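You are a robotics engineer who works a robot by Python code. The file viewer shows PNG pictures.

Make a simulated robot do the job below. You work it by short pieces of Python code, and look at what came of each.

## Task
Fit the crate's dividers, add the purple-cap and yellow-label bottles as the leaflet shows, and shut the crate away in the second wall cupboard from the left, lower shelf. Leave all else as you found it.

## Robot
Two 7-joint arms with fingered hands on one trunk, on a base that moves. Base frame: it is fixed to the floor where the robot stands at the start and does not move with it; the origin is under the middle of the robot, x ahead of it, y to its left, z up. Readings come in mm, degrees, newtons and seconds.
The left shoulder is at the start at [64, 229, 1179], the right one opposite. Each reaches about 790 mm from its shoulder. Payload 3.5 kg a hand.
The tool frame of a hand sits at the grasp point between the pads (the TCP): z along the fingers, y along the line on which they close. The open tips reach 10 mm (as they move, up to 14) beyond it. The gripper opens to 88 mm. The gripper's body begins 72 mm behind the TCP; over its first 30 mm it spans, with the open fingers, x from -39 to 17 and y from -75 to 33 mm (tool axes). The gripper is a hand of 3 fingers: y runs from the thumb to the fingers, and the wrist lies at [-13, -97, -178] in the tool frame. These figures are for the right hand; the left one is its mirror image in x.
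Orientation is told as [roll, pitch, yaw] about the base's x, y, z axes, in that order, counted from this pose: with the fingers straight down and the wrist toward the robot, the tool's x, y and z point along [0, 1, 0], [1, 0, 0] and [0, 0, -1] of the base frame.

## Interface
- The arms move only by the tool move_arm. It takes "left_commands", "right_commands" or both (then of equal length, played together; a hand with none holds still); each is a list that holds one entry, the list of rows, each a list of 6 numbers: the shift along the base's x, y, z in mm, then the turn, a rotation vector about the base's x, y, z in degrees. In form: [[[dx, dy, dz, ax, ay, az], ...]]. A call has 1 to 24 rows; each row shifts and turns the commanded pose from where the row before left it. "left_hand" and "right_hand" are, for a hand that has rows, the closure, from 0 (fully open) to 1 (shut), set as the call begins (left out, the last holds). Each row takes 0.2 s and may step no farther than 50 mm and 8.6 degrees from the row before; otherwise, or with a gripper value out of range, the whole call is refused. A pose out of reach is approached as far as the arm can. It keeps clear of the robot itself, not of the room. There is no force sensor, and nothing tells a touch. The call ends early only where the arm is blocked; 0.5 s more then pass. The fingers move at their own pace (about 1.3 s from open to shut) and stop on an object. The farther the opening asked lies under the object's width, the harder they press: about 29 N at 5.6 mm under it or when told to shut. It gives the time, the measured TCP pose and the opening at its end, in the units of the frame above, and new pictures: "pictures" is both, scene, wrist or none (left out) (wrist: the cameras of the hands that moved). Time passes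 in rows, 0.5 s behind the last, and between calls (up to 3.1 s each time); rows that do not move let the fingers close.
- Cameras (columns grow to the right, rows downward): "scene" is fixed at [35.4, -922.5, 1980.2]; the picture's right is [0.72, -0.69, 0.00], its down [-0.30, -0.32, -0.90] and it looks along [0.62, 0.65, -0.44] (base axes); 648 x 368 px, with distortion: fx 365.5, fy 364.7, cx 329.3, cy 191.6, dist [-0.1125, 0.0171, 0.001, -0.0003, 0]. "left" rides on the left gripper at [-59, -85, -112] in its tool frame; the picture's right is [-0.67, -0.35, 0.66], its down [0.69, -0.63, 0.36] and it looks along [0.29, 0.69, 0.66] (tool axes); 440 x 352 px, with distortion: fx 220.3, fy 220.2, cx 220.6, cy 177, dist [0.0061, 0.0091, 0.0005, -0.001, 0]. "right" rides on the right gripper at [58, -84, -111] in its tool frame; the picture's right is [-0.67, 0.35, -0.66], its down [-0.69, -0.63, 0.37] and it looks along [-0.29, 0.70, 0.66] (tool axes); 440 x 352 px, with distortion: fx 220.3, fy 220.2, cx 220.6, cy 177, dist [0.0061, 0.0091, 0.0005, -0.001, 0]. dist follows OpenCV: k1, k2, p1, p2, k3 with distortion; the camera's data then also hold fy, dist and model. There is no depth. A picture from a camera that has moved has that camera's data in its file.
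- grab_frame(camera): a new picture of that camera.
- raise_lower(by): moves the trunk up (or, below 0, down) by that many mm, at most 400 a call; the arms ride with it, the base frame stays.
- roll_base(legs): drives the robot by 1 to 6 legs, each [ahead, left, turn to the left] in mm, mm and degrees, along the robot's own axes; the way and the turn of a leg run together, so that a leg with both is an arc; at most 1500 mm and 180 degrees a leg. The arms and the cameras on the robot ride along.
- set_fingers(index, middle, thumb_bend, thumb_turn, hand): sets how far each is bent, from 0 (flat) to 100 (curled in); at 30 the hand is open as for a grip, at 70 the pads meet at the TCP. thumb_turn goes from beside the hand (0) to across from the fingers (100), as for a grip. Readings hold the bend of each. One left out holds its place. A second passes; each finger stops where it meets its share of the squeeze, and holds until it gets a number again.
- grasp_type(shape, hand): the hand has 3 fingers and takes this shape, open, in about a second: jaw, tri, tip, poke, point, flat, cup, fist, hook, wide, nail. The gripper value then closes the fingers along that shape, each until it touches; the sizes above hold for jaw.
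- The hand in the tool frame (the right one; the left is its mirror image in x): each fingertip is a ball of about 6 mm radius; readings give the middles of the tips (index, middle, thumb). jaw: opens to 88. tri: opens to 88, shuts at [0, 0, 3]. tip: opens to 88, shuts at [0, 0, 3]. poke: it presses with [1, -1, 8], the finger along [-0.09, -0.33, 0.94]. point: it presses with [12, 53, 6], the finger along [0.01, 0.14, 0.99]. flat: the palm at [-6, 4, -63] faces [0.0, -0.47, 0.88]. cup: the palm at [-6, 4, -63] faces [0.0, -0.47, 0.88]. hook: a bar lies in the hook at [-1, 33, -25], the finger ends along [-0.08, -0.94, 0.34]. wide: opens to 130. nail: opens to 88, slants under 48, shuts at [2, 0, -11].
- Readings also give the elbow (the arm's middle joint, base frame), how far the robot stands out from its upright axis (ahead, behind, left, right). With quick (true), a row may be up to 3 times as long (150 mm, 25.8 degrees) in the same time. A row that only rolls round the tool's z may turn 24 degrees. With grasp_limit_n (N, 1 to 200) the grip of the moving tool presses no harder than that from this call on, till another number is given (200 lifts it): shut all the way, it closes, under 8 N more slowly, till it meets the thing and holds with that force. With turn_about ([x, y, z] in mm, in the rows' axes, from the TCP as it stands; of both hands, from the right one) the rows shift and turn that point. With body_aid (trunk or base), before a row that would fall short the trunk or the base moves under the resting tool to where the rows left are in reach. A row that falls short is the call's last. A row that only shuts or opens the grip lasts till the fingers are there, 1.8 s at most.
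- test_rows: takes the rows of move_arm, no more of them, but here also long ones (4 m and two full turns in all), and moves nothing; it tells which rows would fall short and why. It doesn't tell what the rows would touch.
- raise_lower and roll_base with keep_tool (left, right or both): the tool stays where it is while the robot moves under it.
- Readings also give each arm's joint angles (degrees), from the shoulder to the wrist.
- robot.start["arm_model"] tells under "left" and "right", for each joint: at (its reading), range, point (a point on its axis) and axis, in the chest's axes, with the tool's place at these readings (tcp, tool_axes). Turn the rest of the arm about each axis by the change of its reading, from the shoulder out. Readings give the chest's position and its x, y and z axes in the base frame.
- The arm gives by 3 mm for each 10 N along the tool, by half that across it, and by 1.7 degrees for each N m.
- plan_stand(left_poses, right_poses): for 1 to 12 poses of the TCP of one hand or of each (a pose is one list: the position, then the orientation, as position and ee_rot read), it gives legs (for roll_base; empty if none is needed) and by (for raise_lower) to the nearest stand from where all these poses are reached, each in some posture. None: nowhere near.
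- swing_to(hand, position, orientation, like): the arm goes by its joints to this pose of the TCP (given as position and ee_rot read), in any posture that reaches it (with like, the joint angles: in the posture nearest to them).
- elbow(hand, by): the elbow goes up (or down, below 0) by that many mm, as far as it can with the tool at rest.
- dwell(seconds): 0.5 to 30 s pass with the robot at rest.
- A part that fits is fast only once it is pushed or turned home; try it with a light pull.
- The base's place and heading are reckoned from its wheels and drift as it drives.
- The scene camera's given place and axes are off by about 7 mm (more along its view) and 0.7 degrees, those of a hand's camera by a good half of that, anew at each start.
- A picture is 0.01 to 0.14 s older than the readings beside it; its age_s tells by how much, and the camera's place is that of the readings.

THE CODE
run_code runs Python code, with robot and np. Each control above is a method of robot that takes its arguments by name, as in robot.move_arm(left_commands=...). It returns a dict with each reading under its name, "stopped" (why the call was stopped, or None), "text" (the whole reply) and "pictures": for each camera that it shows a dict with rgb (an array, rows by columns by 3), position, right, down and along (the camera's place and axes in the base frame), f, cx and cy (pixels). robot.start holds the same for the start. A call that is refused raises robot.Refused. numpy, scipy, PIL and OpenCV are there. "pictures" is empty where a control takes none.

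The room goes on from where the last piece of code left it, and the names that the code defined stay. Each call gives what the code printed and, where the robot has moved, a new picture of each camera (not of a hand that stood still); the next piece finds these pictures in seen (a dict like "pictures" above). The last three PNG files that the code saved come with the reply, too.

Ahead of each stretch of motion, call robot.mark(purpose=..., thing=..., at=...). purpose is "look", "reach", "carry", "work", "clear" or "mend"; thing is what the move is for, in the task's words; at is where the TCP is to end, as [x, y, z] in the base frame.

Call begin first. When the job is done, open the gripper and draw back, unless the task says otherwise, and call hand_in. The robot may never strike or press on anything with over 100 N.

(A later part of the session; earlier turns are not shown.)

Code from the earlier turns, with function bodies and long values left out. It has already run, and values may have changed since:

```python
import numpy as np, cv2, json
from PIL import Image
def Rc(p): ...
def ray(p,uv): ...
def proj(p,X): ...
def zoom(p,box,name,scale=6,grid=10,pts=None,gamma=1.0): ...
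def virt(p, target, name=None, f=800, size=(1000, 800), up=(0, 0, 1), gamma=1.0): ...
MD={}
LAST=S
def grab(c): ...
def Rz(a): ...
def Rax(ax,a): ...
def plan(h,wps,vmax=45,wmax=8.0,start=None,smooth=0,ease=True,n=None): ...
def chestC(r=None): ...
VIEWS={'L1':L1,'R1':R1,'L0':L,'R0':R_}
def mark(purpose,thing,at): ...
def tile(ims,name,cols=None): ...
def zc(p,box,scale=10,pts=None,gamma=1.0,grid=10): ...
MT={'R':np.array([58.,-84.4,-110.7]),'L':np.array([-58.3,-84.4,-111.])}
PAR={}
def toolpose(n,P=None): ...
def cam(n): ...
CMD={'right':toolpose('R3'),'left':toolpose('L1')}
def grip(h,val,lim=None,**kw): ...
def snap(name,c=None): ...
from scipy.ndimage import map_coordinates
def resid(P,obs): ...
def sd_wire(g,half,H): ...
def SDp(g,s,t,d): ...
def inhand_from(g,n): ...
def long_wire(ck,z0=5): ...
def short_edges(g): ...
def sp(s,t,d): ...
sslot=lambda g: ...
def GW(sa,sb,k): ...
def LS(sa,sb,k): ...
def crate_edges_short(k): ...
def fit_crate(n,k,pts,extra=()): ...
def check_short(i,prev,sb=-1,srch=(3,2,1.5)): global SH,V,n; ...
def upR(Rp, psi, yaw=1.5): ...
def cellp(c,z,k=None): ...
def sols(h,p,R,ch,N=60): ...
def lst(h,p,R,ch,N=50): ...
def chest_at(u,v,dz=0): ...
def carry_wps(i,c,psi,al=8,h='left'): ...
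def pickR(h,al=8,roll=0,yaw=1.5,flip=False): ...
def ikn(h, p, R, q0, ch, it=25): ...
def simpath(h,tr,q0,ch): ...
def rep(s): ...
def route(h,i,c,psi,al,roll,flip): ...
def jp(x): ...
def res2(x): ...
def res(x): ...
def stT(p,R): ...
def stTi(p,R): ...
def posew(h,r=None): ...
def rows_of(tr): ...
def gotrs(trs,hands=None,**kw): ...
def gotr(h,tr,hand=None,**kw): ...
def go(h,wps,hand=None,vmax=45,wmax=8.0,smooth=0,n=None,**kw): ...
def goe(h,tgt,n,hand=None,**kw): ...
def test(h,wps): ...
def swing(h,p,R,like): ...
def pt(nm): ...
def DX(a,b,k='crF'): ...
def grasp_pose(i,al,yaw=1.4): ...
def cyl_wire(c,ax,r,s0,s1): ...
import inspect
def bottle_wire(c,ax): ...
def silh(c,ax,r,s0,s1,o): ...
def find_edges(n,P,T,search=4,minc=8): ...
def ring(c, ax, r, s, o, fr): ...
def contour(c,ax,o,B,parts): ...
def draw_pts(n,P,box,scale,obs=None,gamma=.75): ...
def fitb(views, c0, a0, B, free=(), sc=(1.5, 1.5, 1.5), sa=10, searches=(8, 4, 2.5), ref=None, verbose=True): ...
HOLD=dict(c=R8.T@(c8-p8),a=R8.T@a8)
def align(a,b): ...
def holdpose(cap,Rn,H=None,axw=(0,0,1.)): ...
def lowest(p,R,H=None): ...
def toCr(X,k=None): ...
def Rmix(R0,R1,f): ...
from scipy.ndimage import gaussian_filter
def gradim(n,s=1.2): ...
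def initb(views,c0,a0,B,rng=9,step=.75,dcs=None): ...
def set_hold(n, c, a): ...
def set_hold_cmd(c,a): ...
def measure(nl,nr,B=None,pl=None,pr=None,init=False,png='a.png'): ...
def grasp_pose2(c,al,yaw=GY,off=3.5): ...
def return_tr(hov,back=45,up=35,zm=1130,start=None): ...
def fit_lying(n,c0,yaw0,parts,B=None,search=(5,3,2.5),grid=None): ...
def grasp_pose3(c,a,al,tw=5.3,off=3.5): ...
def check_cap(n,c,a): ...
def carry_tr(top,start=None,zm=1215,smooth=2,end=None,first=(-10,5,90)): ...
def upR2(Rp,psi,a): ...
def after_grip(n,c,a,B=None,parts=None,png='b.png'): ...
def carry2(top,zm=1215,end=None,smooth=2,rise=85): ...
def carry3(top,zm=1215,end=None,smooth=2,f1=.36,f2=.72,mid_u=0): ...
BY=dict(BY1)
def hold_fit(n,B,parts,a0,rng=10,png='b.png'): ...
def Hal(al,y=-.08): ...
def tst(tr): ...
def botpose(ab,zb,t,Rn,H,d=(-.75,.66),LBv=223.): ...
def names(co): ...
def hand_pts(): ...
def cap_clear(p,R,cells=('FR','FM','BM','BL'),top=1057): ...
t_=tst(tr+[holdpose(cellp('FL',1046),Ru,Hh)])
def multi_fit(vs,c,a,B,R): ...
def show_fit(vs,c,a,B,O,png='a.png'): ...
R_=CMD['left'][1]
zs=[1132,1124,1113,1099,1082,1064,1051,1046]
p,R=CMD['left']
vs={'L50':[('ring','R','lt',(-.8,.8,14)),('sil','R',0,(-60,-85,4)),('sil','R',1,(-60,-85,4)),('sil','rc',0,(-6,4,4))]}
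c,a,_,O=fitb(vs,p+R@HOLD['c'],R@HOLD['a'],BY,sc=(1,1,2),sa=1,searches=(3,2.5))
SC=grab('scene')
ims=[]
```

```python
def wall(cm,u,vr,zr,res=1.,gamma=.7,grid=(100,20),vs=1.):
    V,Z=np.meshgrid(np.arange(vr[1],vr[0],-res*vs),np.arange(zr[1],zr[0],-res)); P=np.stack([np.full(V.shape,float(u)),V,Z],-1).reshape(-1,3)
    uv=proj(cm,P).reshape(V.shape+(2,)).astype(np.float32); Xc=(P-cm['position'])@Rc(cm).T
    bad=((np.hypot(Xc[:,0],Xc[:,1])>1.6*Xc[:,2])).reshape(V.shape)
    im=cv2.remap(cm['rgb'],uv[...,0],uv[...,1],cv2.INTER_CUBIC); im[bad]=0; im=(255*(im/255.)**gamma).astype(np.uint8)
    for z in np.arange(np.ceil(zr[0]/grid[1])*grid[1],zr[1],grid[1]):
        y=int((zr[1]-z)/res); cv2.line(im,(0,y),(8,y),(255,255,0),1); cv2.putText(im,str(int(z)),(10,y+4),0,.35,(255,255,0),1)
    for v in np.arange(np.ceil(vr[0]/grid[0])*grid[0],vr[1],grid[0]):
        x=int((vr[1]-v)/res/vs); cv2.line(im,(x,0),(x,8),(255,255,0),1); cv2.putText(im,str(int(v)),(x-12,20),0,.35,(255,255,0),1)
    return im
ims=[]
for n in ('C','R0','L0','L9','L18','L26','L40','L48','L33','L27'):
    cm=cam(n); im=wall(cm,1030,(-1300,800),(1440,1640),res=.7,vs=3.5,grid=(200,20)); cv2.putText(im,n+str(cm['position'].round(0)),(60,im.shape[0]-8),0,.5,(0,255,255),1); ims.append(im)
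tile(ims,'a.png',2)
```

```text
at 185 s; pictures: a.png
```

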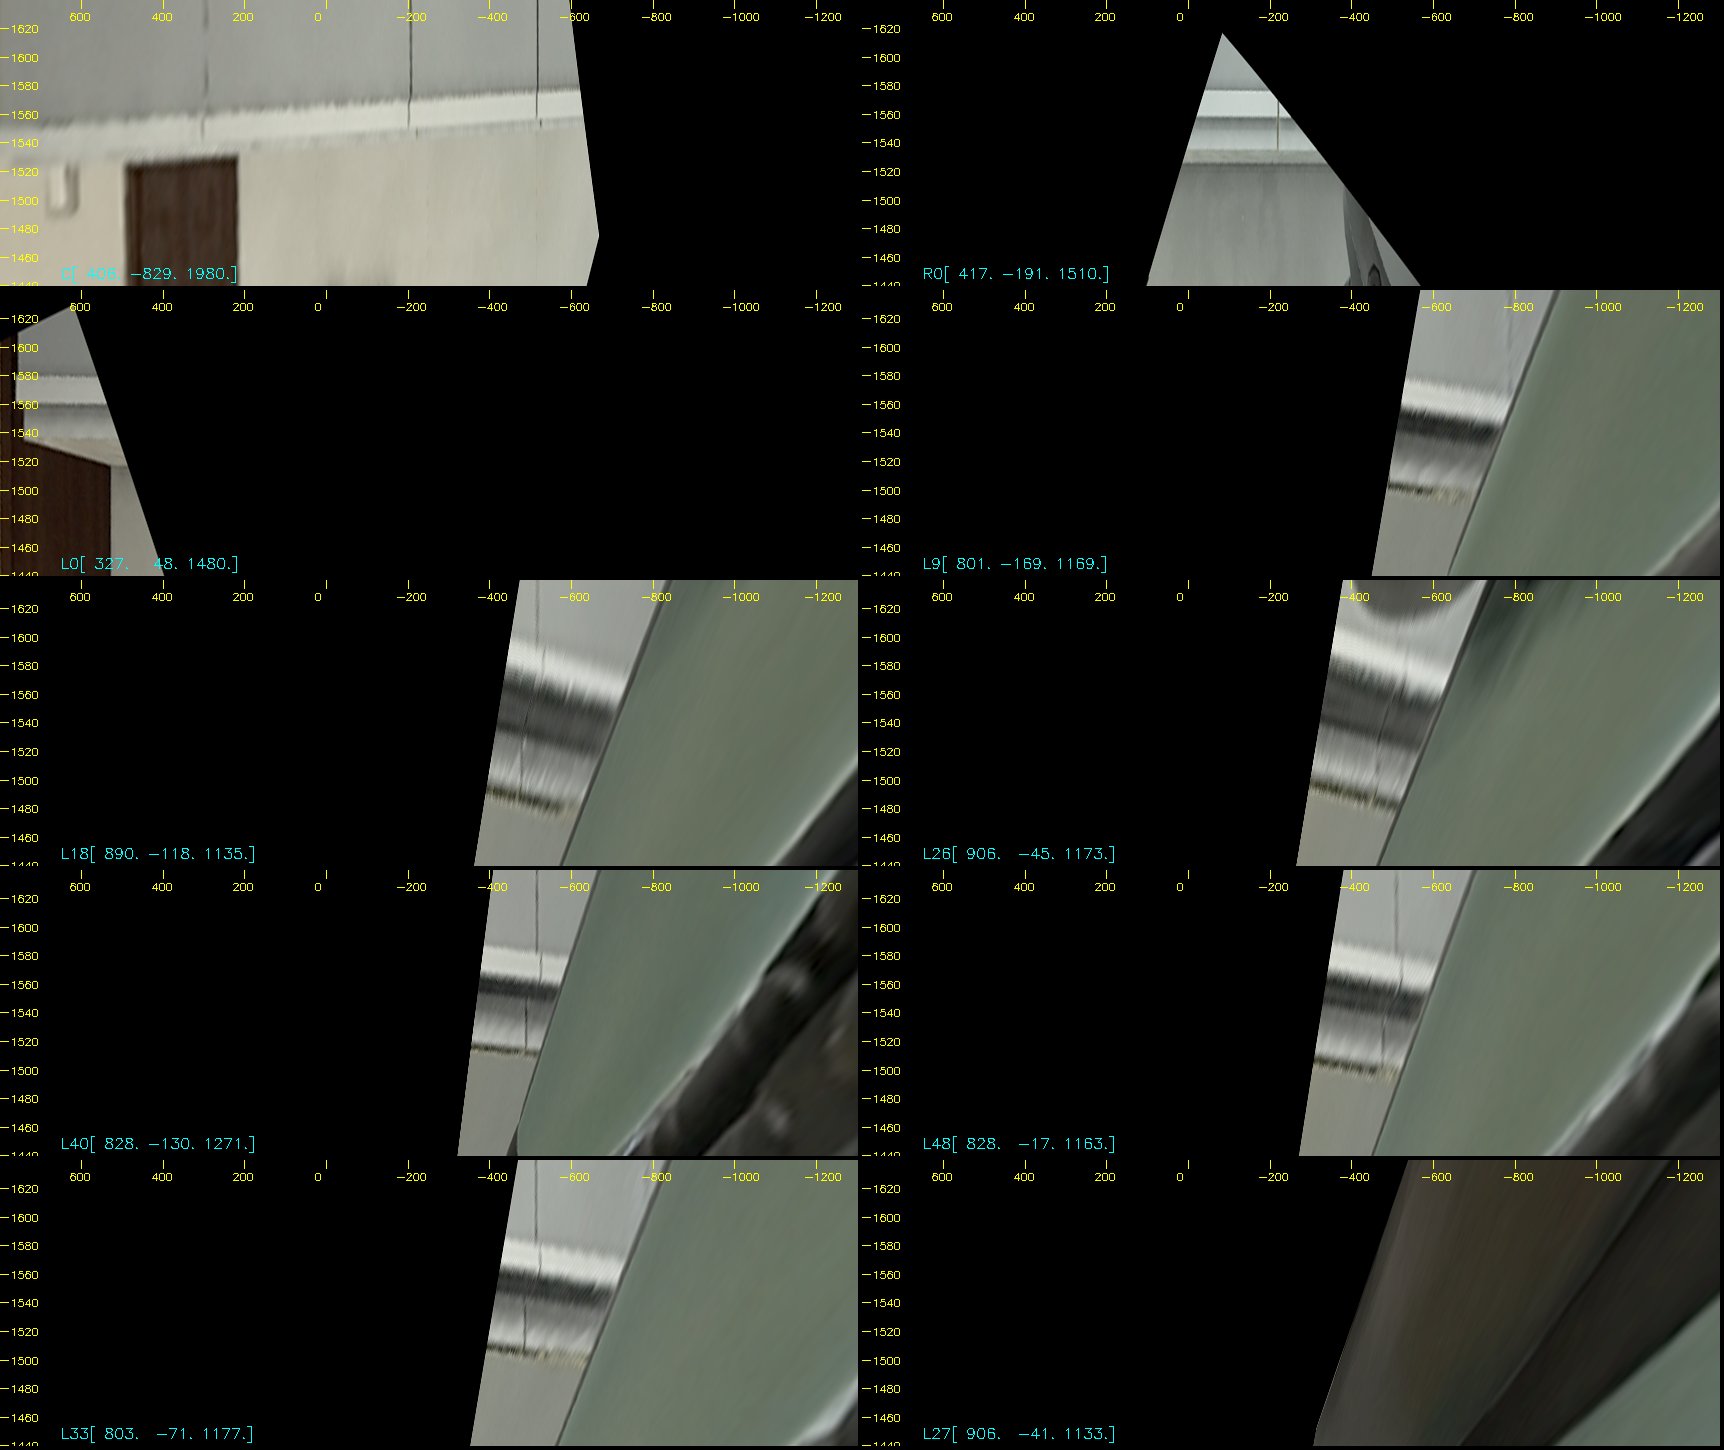

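```python
def wallW(cm,th,u,vr,zr,res=1.,gamma=.7,grid=(100,20),vs=1.):
    q=dict(cm); Q=Rz(-th); o=np.array([1030,0,0.])
    q.update(position=Q@(cm['position']-o)+o,right=Q@cm['right'],down=Q@cm['down'],along=Q@cm['along']); return wall(q,u,vr,zr,res,gamma,grid,vs),q
ims=[]
for th in (1.2,1.8,2.4):
  for n in ('C','L26'):
    im,q=wallW(cam(n),th,1030,(-900,800),(1460,1620),res=.6,vs=3.3,grid=(200,20)); cv2.putText(im,n+' %.1f'%th,(60,im.shape[0]-8),0,.5,(0,255,255),1); ims.append(im)
tile(ims,'a.png',2)
```

```text
at 185 s; pictures: a.png
```

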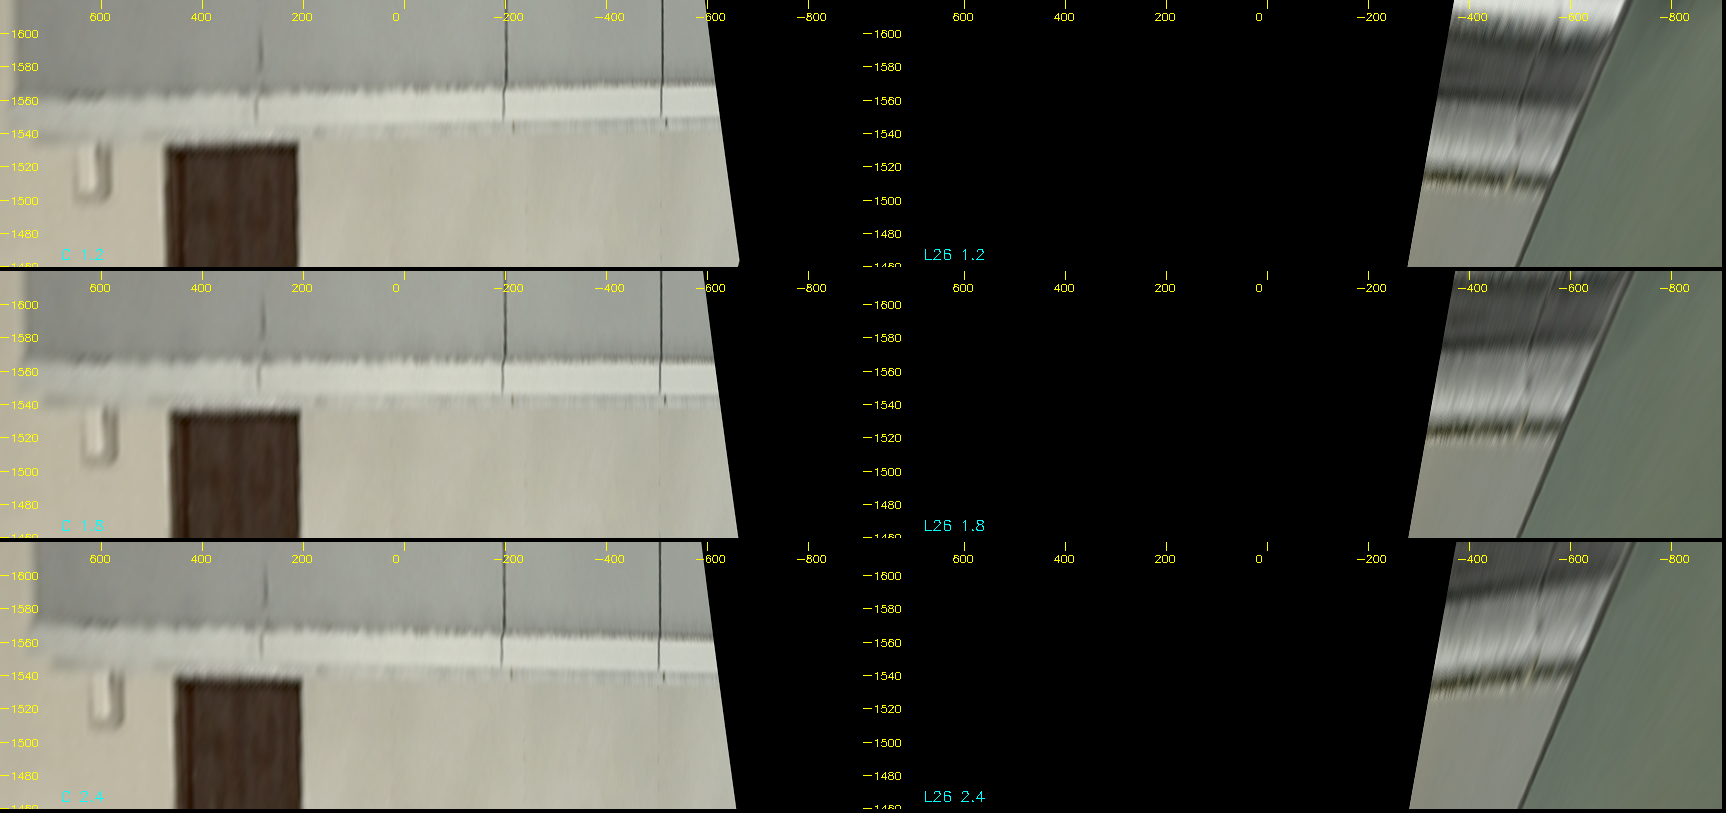

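```python
TH=1.65
def camW(n):
    cm=cam(n) if isinstance(n,str) else n; q=dict(cm); Q=Rz(-TH); o=np.array([1030,0,0.])
    q.update(position=Q@(cm['position']-o)+o,right=Q@cm['right'],down=Q@cm['down'],along=Q@cm['along']); return q
def profile(q,u,vr,zs):
    V,Z=np.meshgrid(np.linspace(vr[0],vr[1],60),zs); P=np.stack([np.full(V.shape,float(u)),V,Z],-1).reshape(-1,3); uv=proj(q,P)
    g=q['rgb'].astype(float).mean(2); return np.median(map_coordinates(g,[uv[:,1],uv[:,0]],order=1).reshape(V.shape),1)
sc_=8; u0,u1,z0,z1=990,1090,1510,1610; img=np.full(((z1-z0)*sc_,(u1-u0)*sc_,3),255,np.uint8)
cols=[(255,0,0),(0,160,0),(0,0,255),(200,120,0),(160,0,160),(0,170,170),(0,0,0)]
for k,(n,vr) in enumerate([('C',(-480,-250)),('R0',(-190,-60)),('L0',(570,680)),('L40',(-540,-410)),('L48',(-560,-380)),('L26',(-600,-400)),('L18',(-680,-480))]):
    q=camW(n); zs=np.arange(1480,1680,.25); f=profile(q,1030,vr,zs); d=gaussian_filter(f,3,order=1)*4; o=q['position']
    pk=[i for i in range(2,len(d)-2) if abs(d[i])>=abs(d[max(0,i-8):i+9]).max() and abs(d[i])>1.5]
    print(n,o.round(0),[(round(float(zs[i]),1),round(float(d[i]),1)) for i in pk])
    for i in pk:
        sl=(zs[i]-o[2])/(1030-o[0]); pa=(0,int((z1-(zs[i]+sl*(u0-1030)))*sc_)); pb=((u1-u0)*sc_,int((z1-(zs[i]+sl*(u1-1030)))*sc_)); cv2.line(img,pa,pb,cols[k],1 if d[i]>0 else 2)
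for u in range(u0,u1,10): cv2.putText(img,str(u),((u-u0)*sc_,15),0,.4,(0,0,0),1); cv2.line(img,((u-u0)*sc_,0),((u-u0)*sc_,5),(0,0,0),1)
for z in range(z0,z1,10): cv2.putText(img,str(z),(6,(z1-z)*sc_+4),0,.4,(0,0,0),1); cv2.line(img,(0,(z1-z)*sc_),(5,(z1-z)*sc_),(0,0,0),1)
Image.fromarray(img).save('a.png')
tile([wall(camW(n),1030,vr,(1490,1660),res=.4,vs=3,grid=(100,20)) for n,vr in [('R0',(-450,50)),('L40',(-750,-250)),('L26',(-800,-300)),('C',(-620,-120))]],'b.png',4)
```

```text
C [ 382. -810. 1980.] [(1547.2, 8.4), (1566.0, -13.5), (1572.2, 2.6)]
R0 [ 412. -173. 1510.] [(1519.2, -3.3), (1526.5, 19.4), (1531.5, 2.0), (1535.8, 16.4), (1549.5, -9.5), (1559.0, 38.6), (1577.2, -34.8), (1585.0, 2.9), (1600.8, -63.2)]
L0 [ 329.   68. 1480.] [(1525.8, 31.2), (1535.2, 4.6), (1545.8, -4.0), (1549.8, -4.5), (1559.0, 23.4), (1577.0, -17.9), (1585.2, 1.7), (1618.0, -45.9)]
L40 [ 824. -124. 1271.] [(1527.8, -13.0), (1533.0, 18.0), (1548.2, -5.5), (1554.2, -4.7), (1570.2, -6.9), (1585.8, 20.8), (1605.5, -11.4)]
L48 [ 828.  -11. 1163.] [(1520.8, -8.6), (1527.2, 11.3), (1542.5, -4.5), (1564.2, -5.3), (1591.2, 15.4), (1611.2, -7.2)]
L26 [ 905.  -42. 1173.] [(1517.5, -6.8), (1530.0, 8.7), (1547.5, -3.1), (1558.8, -1.5), (1569.2, -5.5), (1624.0, 10.8), (1645.8, -5.2), (1667.0, -7.8), (1670.0, -8.1), (1673.2, -6.3)]
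L18 [ 887. -114. 1135.] [(1521.5, -6.7), (1530.5, 7.6), (1544.8, -2.4), (1549.5, -2.9), (1572.0, -5.5), (1623.0, 10.3), (1625.2, 10.3), (1645.0, -5.3)]
at 185 s; pictures: a.png, b.png
```

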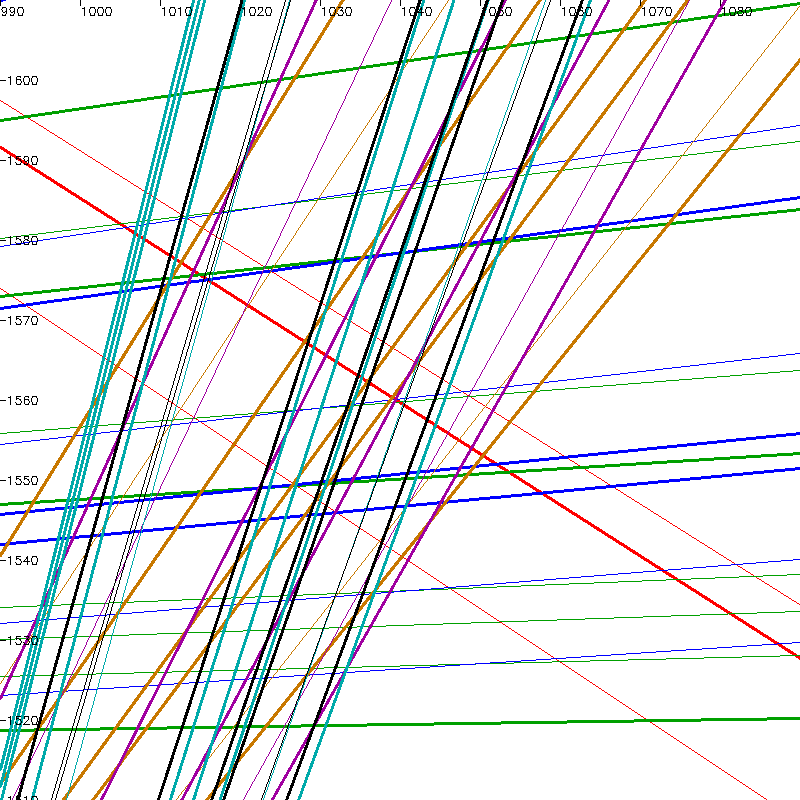

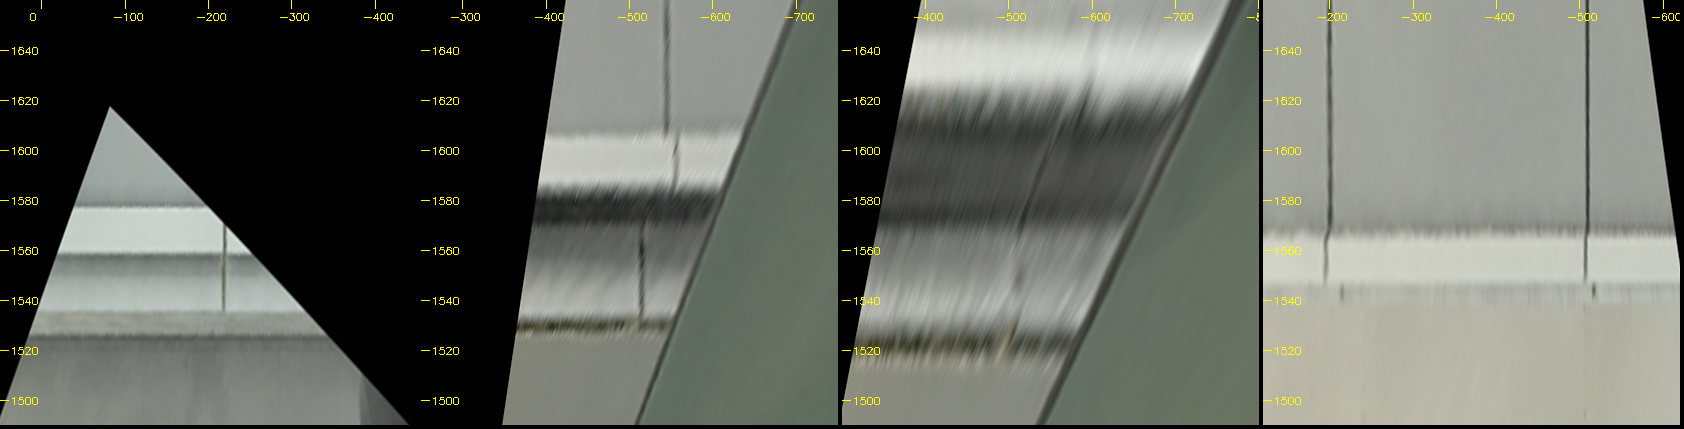

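```python
# average several scene pictures to lower the grain
acc=np.mean([grab('scene')['rgb'].astype(float) for _ in range(12)],0)
qC=camW('C'); qA=dict(qC); qA['rgb']=acc.astype(np.uint8)
i1=wall(qA,1016,(-650,800),(1500,1900),res=1,vs=1,grid=(100,50),gamma=1)
Image.fromarray(i1).save('a.png')
def enh(a,box,sc):
    x0,y0,x1,y1=box; c=a[y0:y1,x0:x1]; c=(c-np.percentile(c,1))/(np.percentile(c,99.5)-np.percentile(c,1)); return cv2.resize((np.clip(c,0,1)*255).astype(np.uint8),None,fx=sc,fy=sc,interpolation=cv2.INTER_CUBIC)
tile([enh(acc,(330,100,360,135),14),enh(acc,(375,128,410,163),14),enh(acc,(467,185,502,220),14),enh(acc,(576,256,611,291),14)],'b.png')
for z in (1620,1700,1780):
    vs_=np.arange(-600,800,.5); P=np.stack([np.full(vs_.shape,1016.),vs_,np.full(vs_.shape,float(z))],-1); f=0
    for dz in np.arange(-30,31,3):
        uv=proj(qA,P+[0,0,dz]); f=f+map_coordinates(acc.mean(2),[uv[:,1],uv[:,0]],order=1,mode='nearest')
    f/=21; o=[]
    for lo,hi in [(-540,-480),(-250,-180),(200,320)]:
        m=(vs_>lo)&(vs_<hi); base=np.median(f[m]); w=np.clip(base-f[m]-1,0,None); o.append((round((vs_[m]*w).sum()/w.sum(),1),round(w.sum()*.5/base,2)))
    d=gaussian_filter(f,6,order=1); m=(vs_>650); print(z,o,'end',vs_[m][np.argmax(abs(d[m]))])
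```

```text
1620 [(np.float64(-515.6), np.float64(3.2)), (np.float64(-212.9), np.float64(2.94)), (np.float64(258.5), np.float64(1.28))] end 722.5
1700 [(np.float64(-514.9), np.float64(3.19)), (np.float64(-212.2), np.float64(3.06)), (np.float64(263.4), np.float64(1.05))] end 725.5
1780 [(np.float64(-514.4), np.float64(3.26)), (np.float64(-211.5), np.float64(3.15)), (np.float64(262.9), np.float64(1.2))] end 728.0
at 185 s; pictures: a.png, b.png
```

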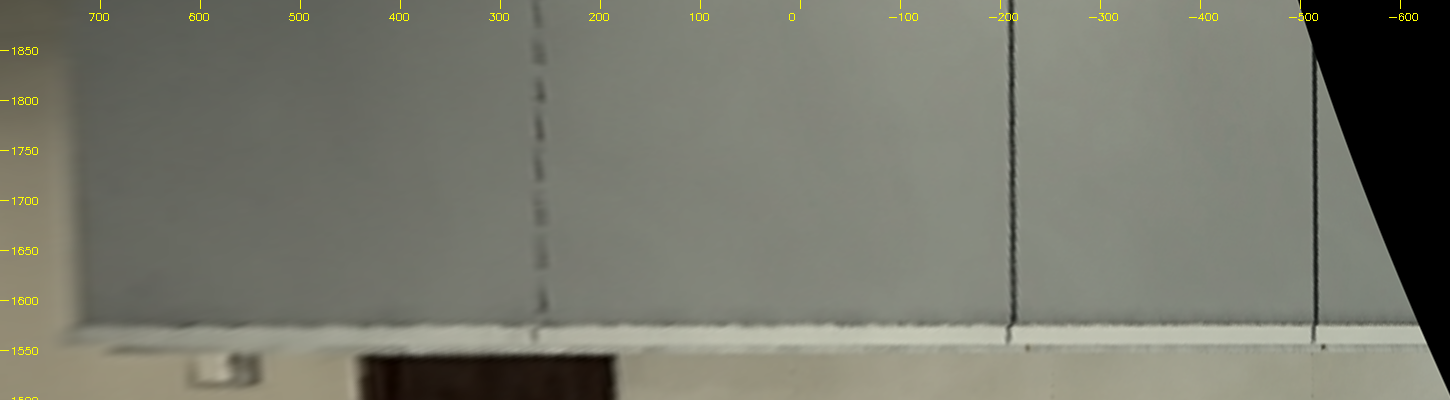

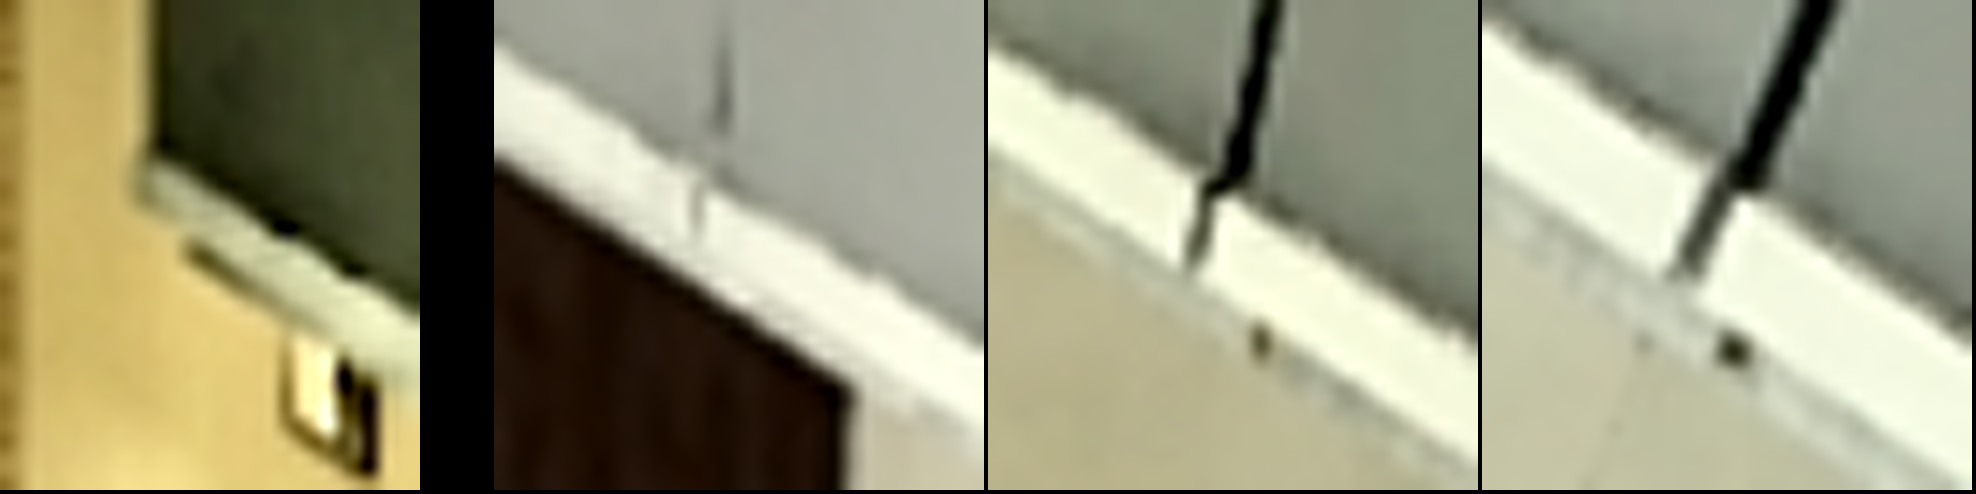

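```python
ims=[wall(camW('L0'),1016,(600,800),(1510,1620),res=.4,vs=1,grid=(20,20)),wall(camW('R0'),1032,(-320,-120),(1510,1620),res=.4,vs=1,grid=(20,20)),wall(camW('L40'),1016,(-620,-420),(1510,1620),res=.4,vs=1,grid=(20,20))]
tile(ims,'a.png',3)
ims=[]
for n in ('L9','L10','L11','L12','L13','L33','L34','L35','L41','L42','L43','L50'):
    im=wall(camW(n),1016,(-1500,-300),(1480,1900),res=2,vs=1,grid=(100,100)); cv2.putText(im,n,(60,im.shape[0]-8),0,.5,(0,255,255),1); ims.append(im)
tile(ims,'b.png',3)
```

```text
at 185 s; pictures: a.png, b.png
```

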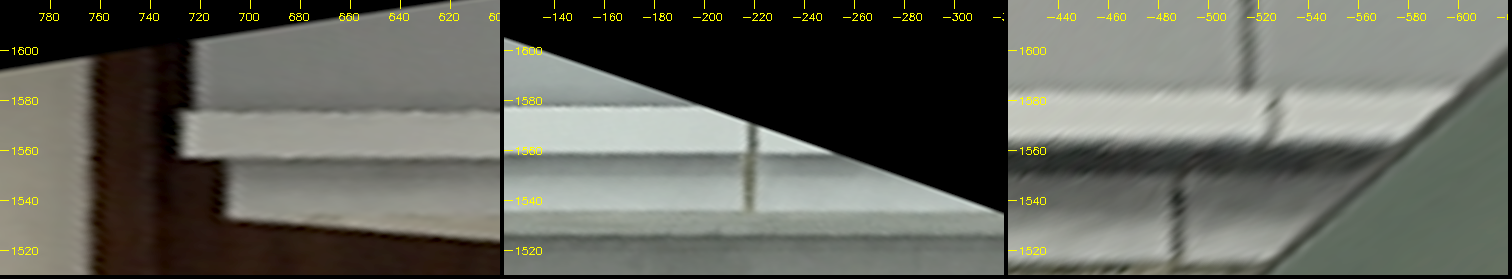

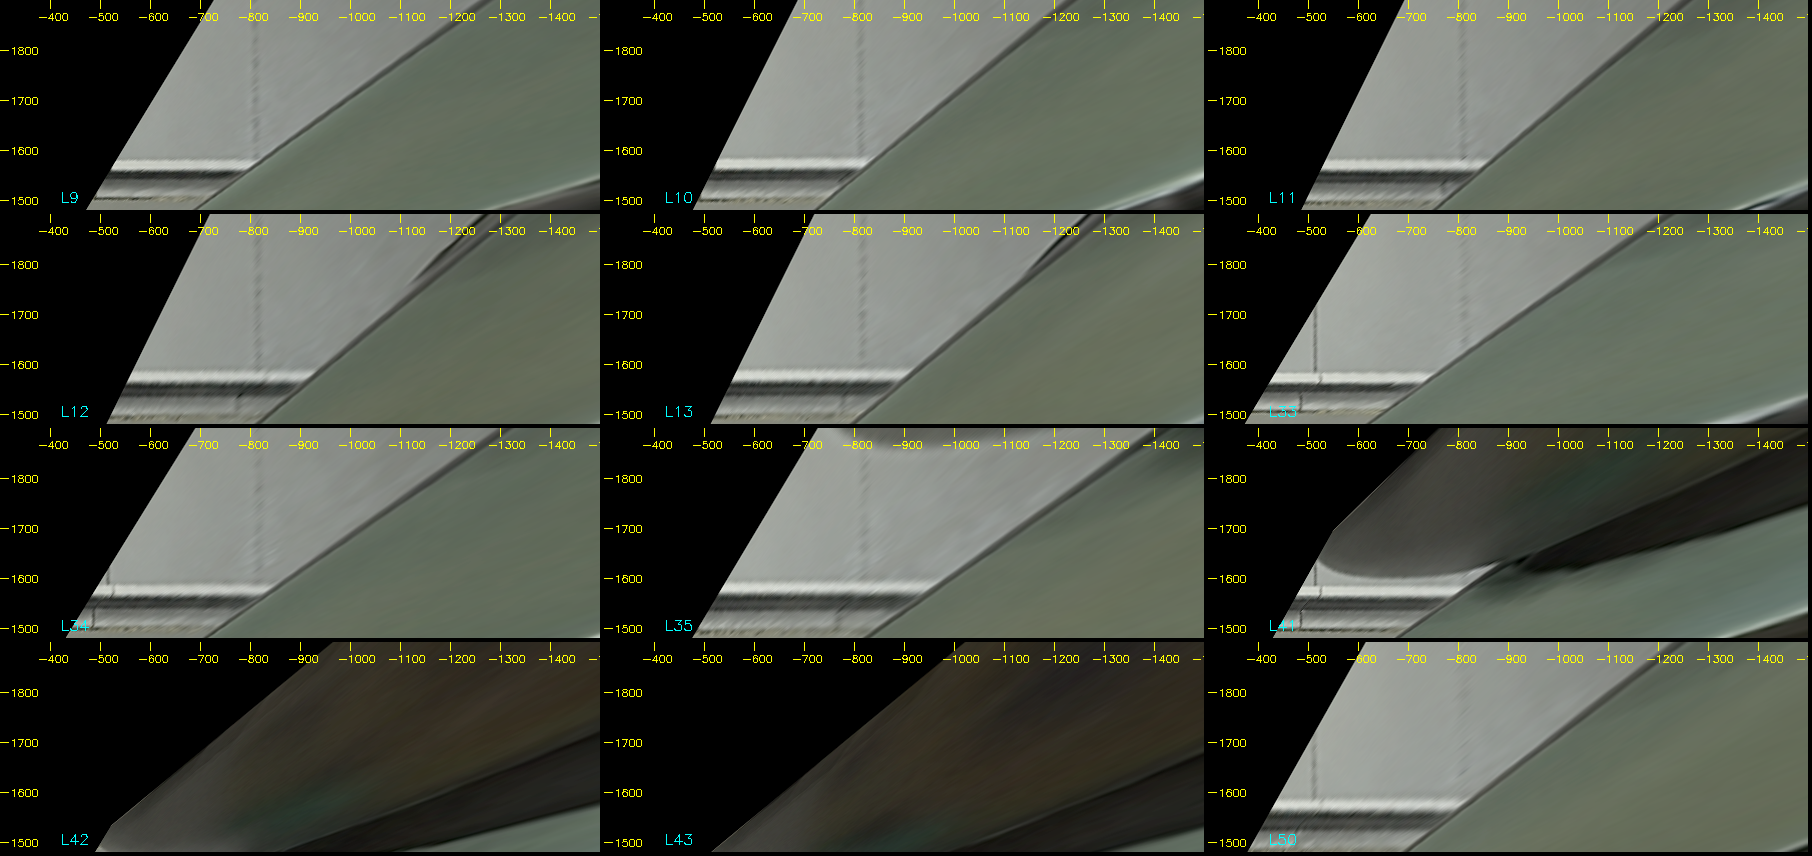

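```python
def toolplane(n,other,x,yr=(-110,90),zr=(-130,25),res=.25,gamma=.6):
    # picture n projected on the plane x=const of the tool of hand 'other' (same moment)
    p,R=other; Y,Z=np.meshgrid(np.arange(yr[0],yr[1],res),np.arange(zr[1],zr[0],-res)); P=p+np.stack([np.full(Y.shape,float(x)),Y,Z],-1).reshape(-1,3)@R.T
    cm=cam(n); uv=proj(cm,P).reshape(Y.shape+(2,)).astype(np.float32); Xc=(P-cm['position'])@Rc(cm).T; bad=(np.hypot(Xc[:,0],Xc[:,1])>1.6*Xc[:,2]).reshape(Y.shape)
    im=cv2.remap(cm['rgb'],uv[...,0],uv[...,1],cv2.INTER_CUBIC); im[bad]=0; im=(255*(im/255.)**gamma).astype(np.uint8)
    for y in range(yr[0],yr[1],10):
        for z in range(zr[0],zr[1],10): cv2.circle(im,(int((y-yr[0])/res),int((zr[1]-z)/res)),1 if (y%50 or z%50) else 3,(0,255,255),-1)
        if y%20==0: cv2.putText(im,str(y),(int((y-yr[0])/res)-10,12),0,.4,(255,255,0),1)
    for z in range(zr[0],zr[1],10):
        if z%20==0: cv2.putText(im,str(z),(2,int((zr[1]-z)/res)+4),0,.4,(255,255,0),1)
    cv2.putText(im,n,(40,im.shape[0]-8),0,.6,(255,255,0),1); return im
pr_,Rr_=toolpose('R66')
for n in ('L40','L41','L48','L26','L18'): print(n,(Rr_.T@(cam(n)['position']-pr_)).round(0))
ims=[toolplane('L0',toolpose('L0'),-5),toolplane('L45',toolpose('L45'),-5),toolplane('L40',(pr_,Rr_),0),toolplane('L48',(pr_,Rr_),0)]
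tile(ims,'a.png',2)
```

```text
L40 [ 240.  209. -150.]
L41 [190. 196. -61.]
L48 [312. 296. -42.]
L26 [234. 324. -52.]
L18 [200. 258. -14.]
at 185 s; pictures: a.png
```

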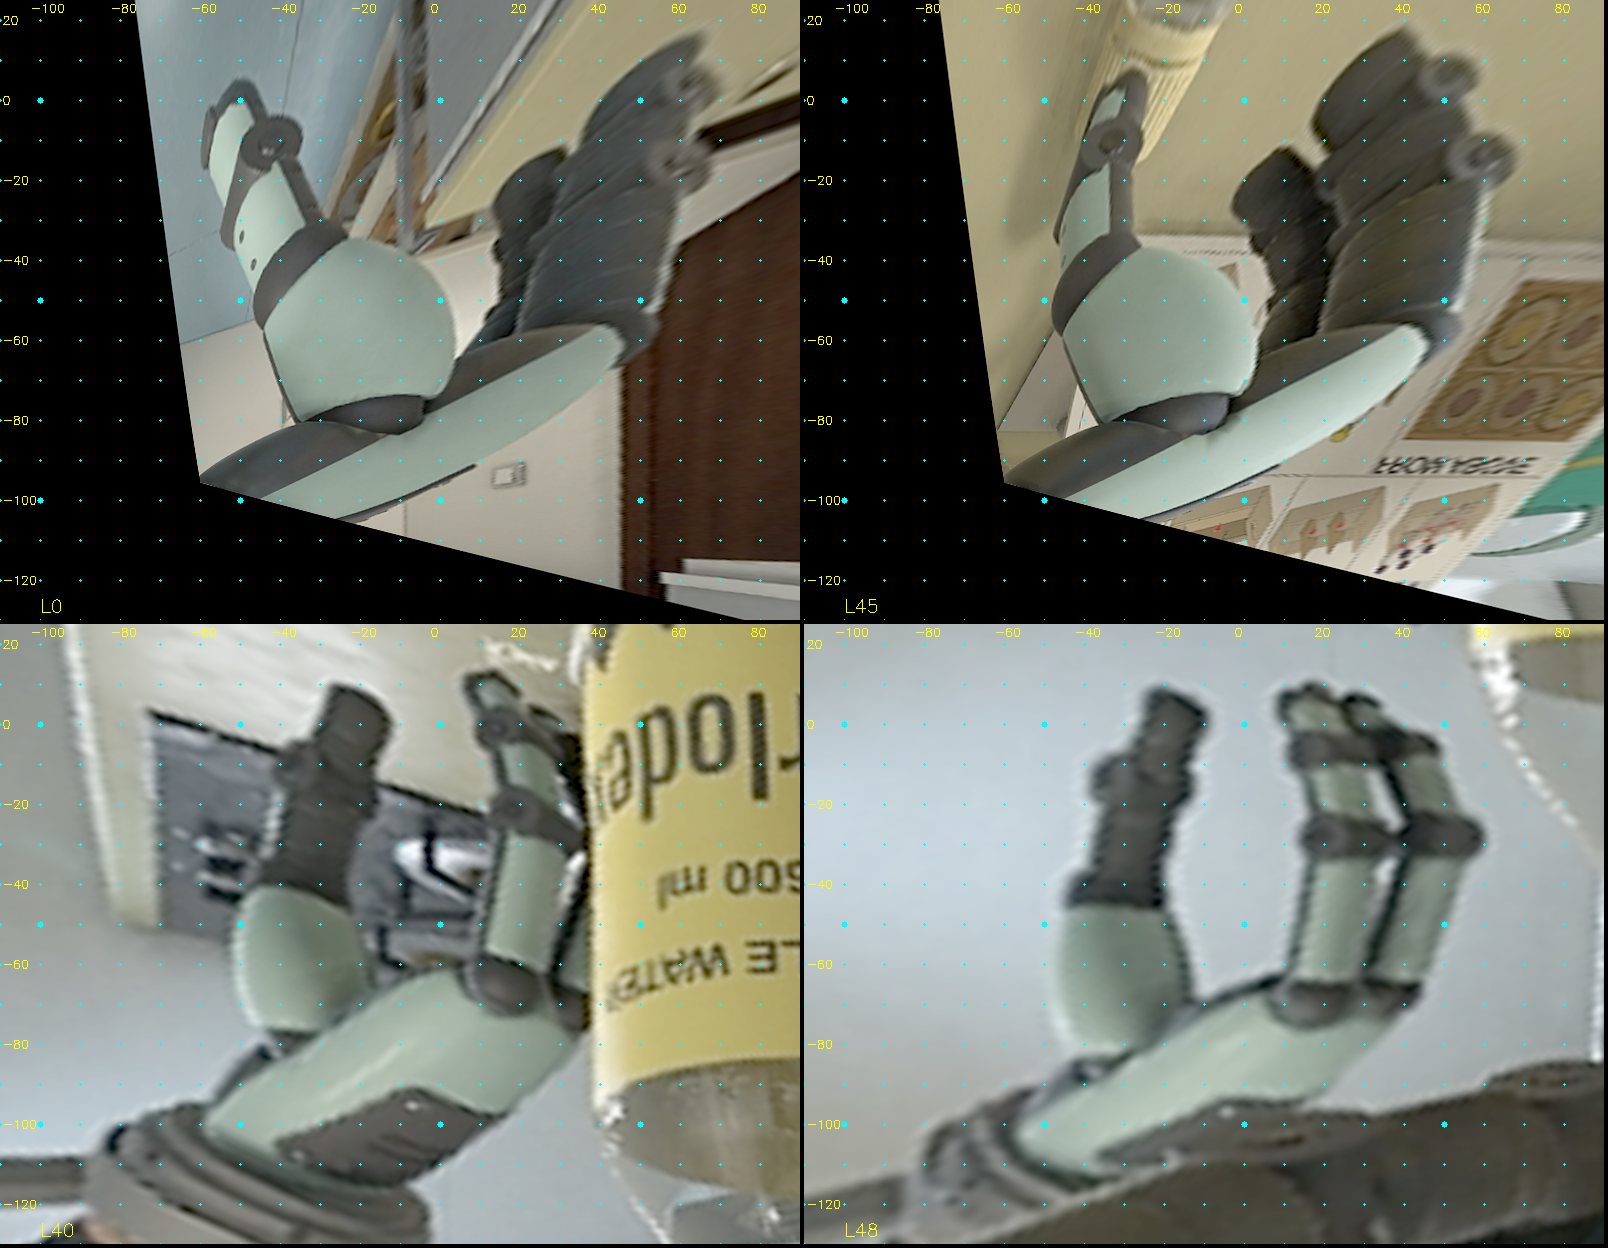

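```python
cC=cam('C')
def on_v(cm,px,v):
    d=ray(cm,px) ; d=np.array(d).reshape(3); return cm['position']+d*(v-cm['position'][1])/d[1]
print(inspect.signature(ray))
zoom(SC,(220,195,340,368),'a.png',7,10,gamma=.8)
print({k:LAST[k] for k in LAST if k in ('stands out','chest position','trunk travel left (down, up)','robot x, y, heading')})
def W2C(p): o=np.array([1030,0,0.]); return Rz(TH)@(np.array(p,float)-o)+o
def C2W(p): o=np.array([1030,0,0.]); return Rz(-TH)@(np.array(p,float)-o)+o
def hookR(pitch=80,yaw=0):
    R=np.array([[0,-1,0],[1,0,0],[0,0,1.]]).T   # x=-v,y=+u,z=up
    return Rz(TH+yaw)@Rax([0,1,0],90-pitch)@R
pl,Rl=CMD['left']
for pitch in (60,70,80,90):
    tgt=(W2C([925,195,1490]),hookR(pitch))
    w=[(pl-50*Rl[:,2]+[0,0,35],Rl),(np.array([860,20,1250.]),Rmix(Rl,tgt[1],.4)),tgt]
    tr=plan('left',w,start=CMD['left'],smooth=1.5); s=simpath('left',tr,LAST['left_joint angles'],chestC()); print(pitch,len(tr),rep(s)); print('  ',tst(tr[:25]))
print(MD['left']['rng'],MD['right']['rng'])
```

```text
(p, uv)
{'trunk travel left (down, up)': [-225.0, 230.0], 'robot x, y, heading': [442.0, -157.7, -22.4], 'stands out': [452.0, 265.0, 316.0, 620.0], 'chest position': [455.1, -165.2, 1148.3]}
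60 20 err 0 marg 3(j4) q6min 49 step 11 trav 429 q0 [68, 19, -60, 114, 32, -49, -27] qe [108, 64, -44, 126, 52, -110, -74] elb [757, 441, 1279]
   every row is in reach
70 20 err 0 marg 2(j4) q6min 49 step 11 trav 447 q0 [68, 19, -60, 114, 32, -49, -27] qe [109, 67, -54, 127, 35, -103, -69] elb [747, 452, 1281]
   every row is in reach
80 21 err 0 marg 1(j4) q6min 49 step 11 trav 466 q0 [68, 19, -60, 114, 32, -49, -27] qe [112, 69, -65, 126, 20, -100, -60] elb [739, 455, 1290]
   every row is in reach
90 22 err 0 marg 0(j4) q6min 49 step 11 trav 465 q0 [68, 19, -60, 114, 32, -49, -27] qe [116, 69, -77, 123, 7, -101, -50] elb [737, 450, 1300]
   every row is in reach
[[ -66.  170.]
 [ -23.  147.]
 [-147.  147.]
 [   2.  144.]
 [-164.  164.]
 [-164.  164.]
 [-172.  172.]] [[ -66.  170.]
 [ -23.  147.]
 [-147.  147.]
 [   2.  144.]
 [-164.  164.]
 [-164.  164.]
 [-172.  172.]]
at 185 s; pictures: scene, a.png
```

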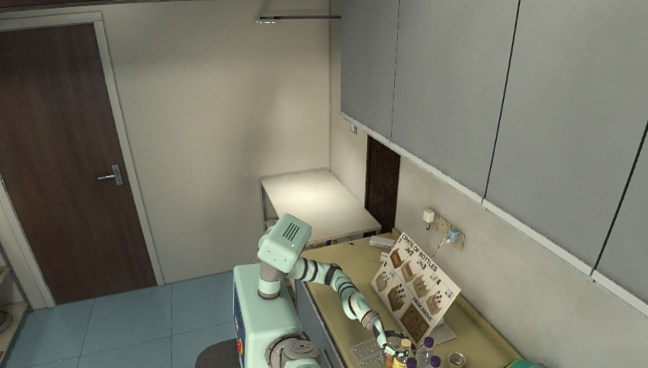

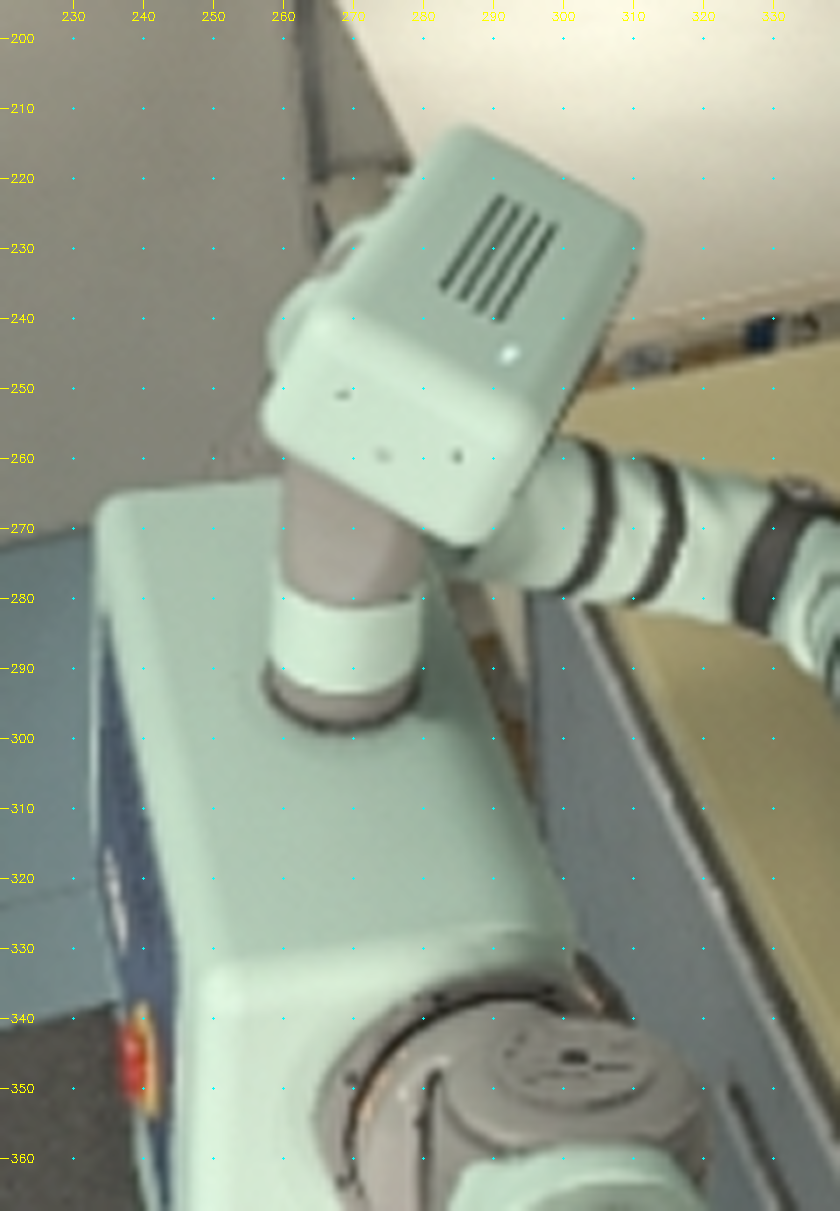

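```python
for px,v in [((268,293),33),((290,232),33),((285,213),110),((311,229),110),((265,240),-45),((297,256),-45)]: print(px,on_v(cC,np.array([px],float),v).round(0))
Rh=hookR(70); TIP=np.array([2.,49.5,2.5])
pt=W2C([1000,253,1522])-Rh@TIP
camv=C2W(pt+Rh@(MT['L']+PAR['mL'][:3]))[1]; pt=pt+Rz(TH)@[0,253.5-camv,0]
print('tcp',pt.round(0),'cam',C2W(pt+Rh@MT['L']).round(0))
w=[(pl-50*Rl[:,2]+[0,0,35],Rl),(np.array([875,10,1240.]),Rmix(Rl,Rh,.38)),(pt+[-15,-30,-60],Rmix(Rl,Rh,.92)),(pt,Rh)]
tr=plan('left',w,start=CMD['left'],smooth=1.5); s=simpath('left',tr,LAST['left_joint angles'],chestC()); print(len(tr),rep(s)); t_=tst(tr); print(t_)
assert t_.startswith('every')
mark('reach','door of the second wall cupboard',pt)
r=gotr('left',tr[:4]); 
r=gotr('left',tr[3:],hand=0.0)
snap('L52')
zoom(VIEWS['L52'],(0,0,440,352),'a.png',2,0,gamma=.8)
Image.fromarray(wall(camW('L52'),1032,(150,350),(1500,1700),res=.25,vs=1,grid=(20,20))).save('b.png')
```

```text
Traceback (most recent call last):
  File "code156", line 2, in <module>
    for px,v in [((268,293),33),((290,232),33),((285,213),110),((311,229),110),((265,240),-45),((297,256),-45)]: print(px,on_v(cC,np.array([px],float),v).round(0))
                                                                                                                          ~~~~^^^^^^^^^^^^^^^^^^^^^^^^^^^
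  File "code155", line 4, in on_v
    d=ray(cm,px) ; d=np.array(d).reshape(3); return cm['position']+d*(v-cm['position'][1])/d[1]
  File "code2", line 8, in ray
    n=cv2.undistortPointsIter(np.array([[uv]],float),K(p),np.array(p['dist'],float),None,None,(3,50,1e-9))[0,0]
      ~~~~~~~~~~~~~~~~~~~~~~~^^^^^^^^^^^^^^^^^^^^^^^^^^^^^^^^^^^^^^^^^^^^^^^^^^^^^^^^^^^^^^^^^^^^^^^^^^^^^
cv2.error: OpenCV(4.12.0) /io/opencv/modules/core/src/matrix_transform.cpp:181: error: (-215:Assertion failed) _src.dims() <= 2 && esz <= 32 in function 'transpose'
at 185 s; pictures: none, as the robot has not moved
```

```python
for px,v in [((268,293),33),((290,232),33),((285,213),110),((311,229),110),((265,240),-45),((297,256),-45)]: print(px,on_v(cC,px,v).round(0))
Rh=hookR(70); TIP=np.array([2.,49.5,2.5])
pt=W2C([1000,253,1522])-Rh@TIP
camv=C2W(pt+Rh@(MT['L']+PAR['mL'][:3]))[1]; pt=pt+Rz(TH)@[0,253.5-camv,0]
print('tcp',pt.round(0),'cam',C2W(pt+Rh@MT['L']).round(0))
w=[(pl-55*Rl[:,2]+[0,0,30],Rl),(np.array([875,10,1240.]),Rmix(Rl,Rh,.38)),(pt+[-15,-30,-60],Rmix(Rl,Rh,.92)),(pt,Rh)]
tr=plan('left',w,start=CMD['left'],smooth=1.0); s=simpath('left',tr,LAST['left_joint angles'],chestC()); print(len(tr),rep(s)); t_=tst(tr); print(t_)
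assert t_.startswith('every')
mark('reach','door of the second wall cupboard',pt)
r=gotr('left',tr,hand=0.0)
snap('L52')
zoom(VIEWS['L52'],(0,0,440,352),'a.png',2,0,gamma=.8)
Image.fromarray(wall(camW('L52'),1032,(150,350),(1500,1700),res=.25,vs=1,grid=(20,20))).save('b.png')
```

```text
Traceback (most recent call last):
  File "code157", line 2, in <module>
    for px,v in [((268,293),33),((290,232),33),((285,213),110),((311,229),110),((265,240),-45),((297,256),-45)]: print(px,on_v(cC,px,v).round(0))
                                                                                                                          ~~~~^^^^^^^^^
  File "code155", line 4, in on_v
    d=ray(cm,px) ; d=np.array(d).reshape(3); return cm['position']+d*(v-cm['position'][1])/d[1]
                     ~~~~~~~~~~~~~~~~~~~^^^
ValueError: cannot reshape array of size 6 into shape (3,)
at 185 s; pictures: none, as the robot has not moved
```

```python
def on_v(cm,px,v):
    o,d=ray(cm,px); return o+d*(v-o[1])/d[1]
for px,v in [((268,293),33),((290,232),33),((285,213),110),((311,229),110),((265,240),-45),((297,256),-45)]: print(px,on_v(cC,px,v).round(0))
Rh=hookR(70); TIP=np.array([2.,49.5,2.5])
pt=W2C([1000,253,1522])-Rh@TIP
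camv=C2W(pt+Rh@(MT['L']+PAR['mL'][:3]))[1]; pt=pt+Rz(TH)@[0,253.5-camv,0]
print('tcp',pt.round(0),'cam',C2W(pt+Rh@MT['L']).round(0))
w=[(pl-55*Rl[:,2]+[0,0,30],Rl),(np.array([875,10,1240.]),Rmix(Rl,Rh,.38)),(pt+[-15,-30,-60],Rmix(Rl,Rh,.92)),(pt,Rh)]
tr=plan('left',w,start=CMD['left'],smooth=1.0); s=simpath('left',tr,LAST['left_joint angles'],chestC()); print(len(tr),rep(s)); t_=tst(tr); print(t_)
assert t_.startswith('every')
mark('reach','door of the second wall cupboard',pt)
r=gotr('left',tr,hand=0.0)
snap('L52')
zoom(VIEWS['L52'],(0,0,440,352),'a.png',2,0,gamma=.8)
Image.fromarray(wall(camW('L52'),1032,(150,350),(1500,1700),res=.25,vs=1,grid=(20,20))).save('b.png')
```

```text
(268, 293) [ 509.   33. 1214.]
(290, 232) [ 587.   33. 1418.]
(285, 213) [ 592.  110. 1438.]
(311, 229) [ 671.  110. 1366.]
(265, 240) [ 505.  -45. 1459.]
(297, 256) [ 587.  -45. 1390.]
tcp [ 947.  195. 1537.] cam [ 835.  255. 1461.]
20 err 0 marg 4(j4) q6min 49 step 11 trav 444 q0 [68, 19, -60, 114, 32, -49, -27] qe [113, 66, -54, 116, 34, -92, -76] elb [747, 441, 1297]
every row is in reach
t 189.4 stopped None
left C [ 944.7  193.8 1535.9] gap 83.4 z [0.34  0.008 0.94 ] y [ 0.94   0.031 -0.34 ] q [114.1, 66.7, -55.1, 117.3, 34.7, -93.0, -75.0] elbow [ 740.1  441.7 1308.8]
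  read-cmd [-2.4 -1.9 -0.7] [ 0.19 -0.09  0.11]
at 189 s; pictures: scene, left, a.png, b.png
```

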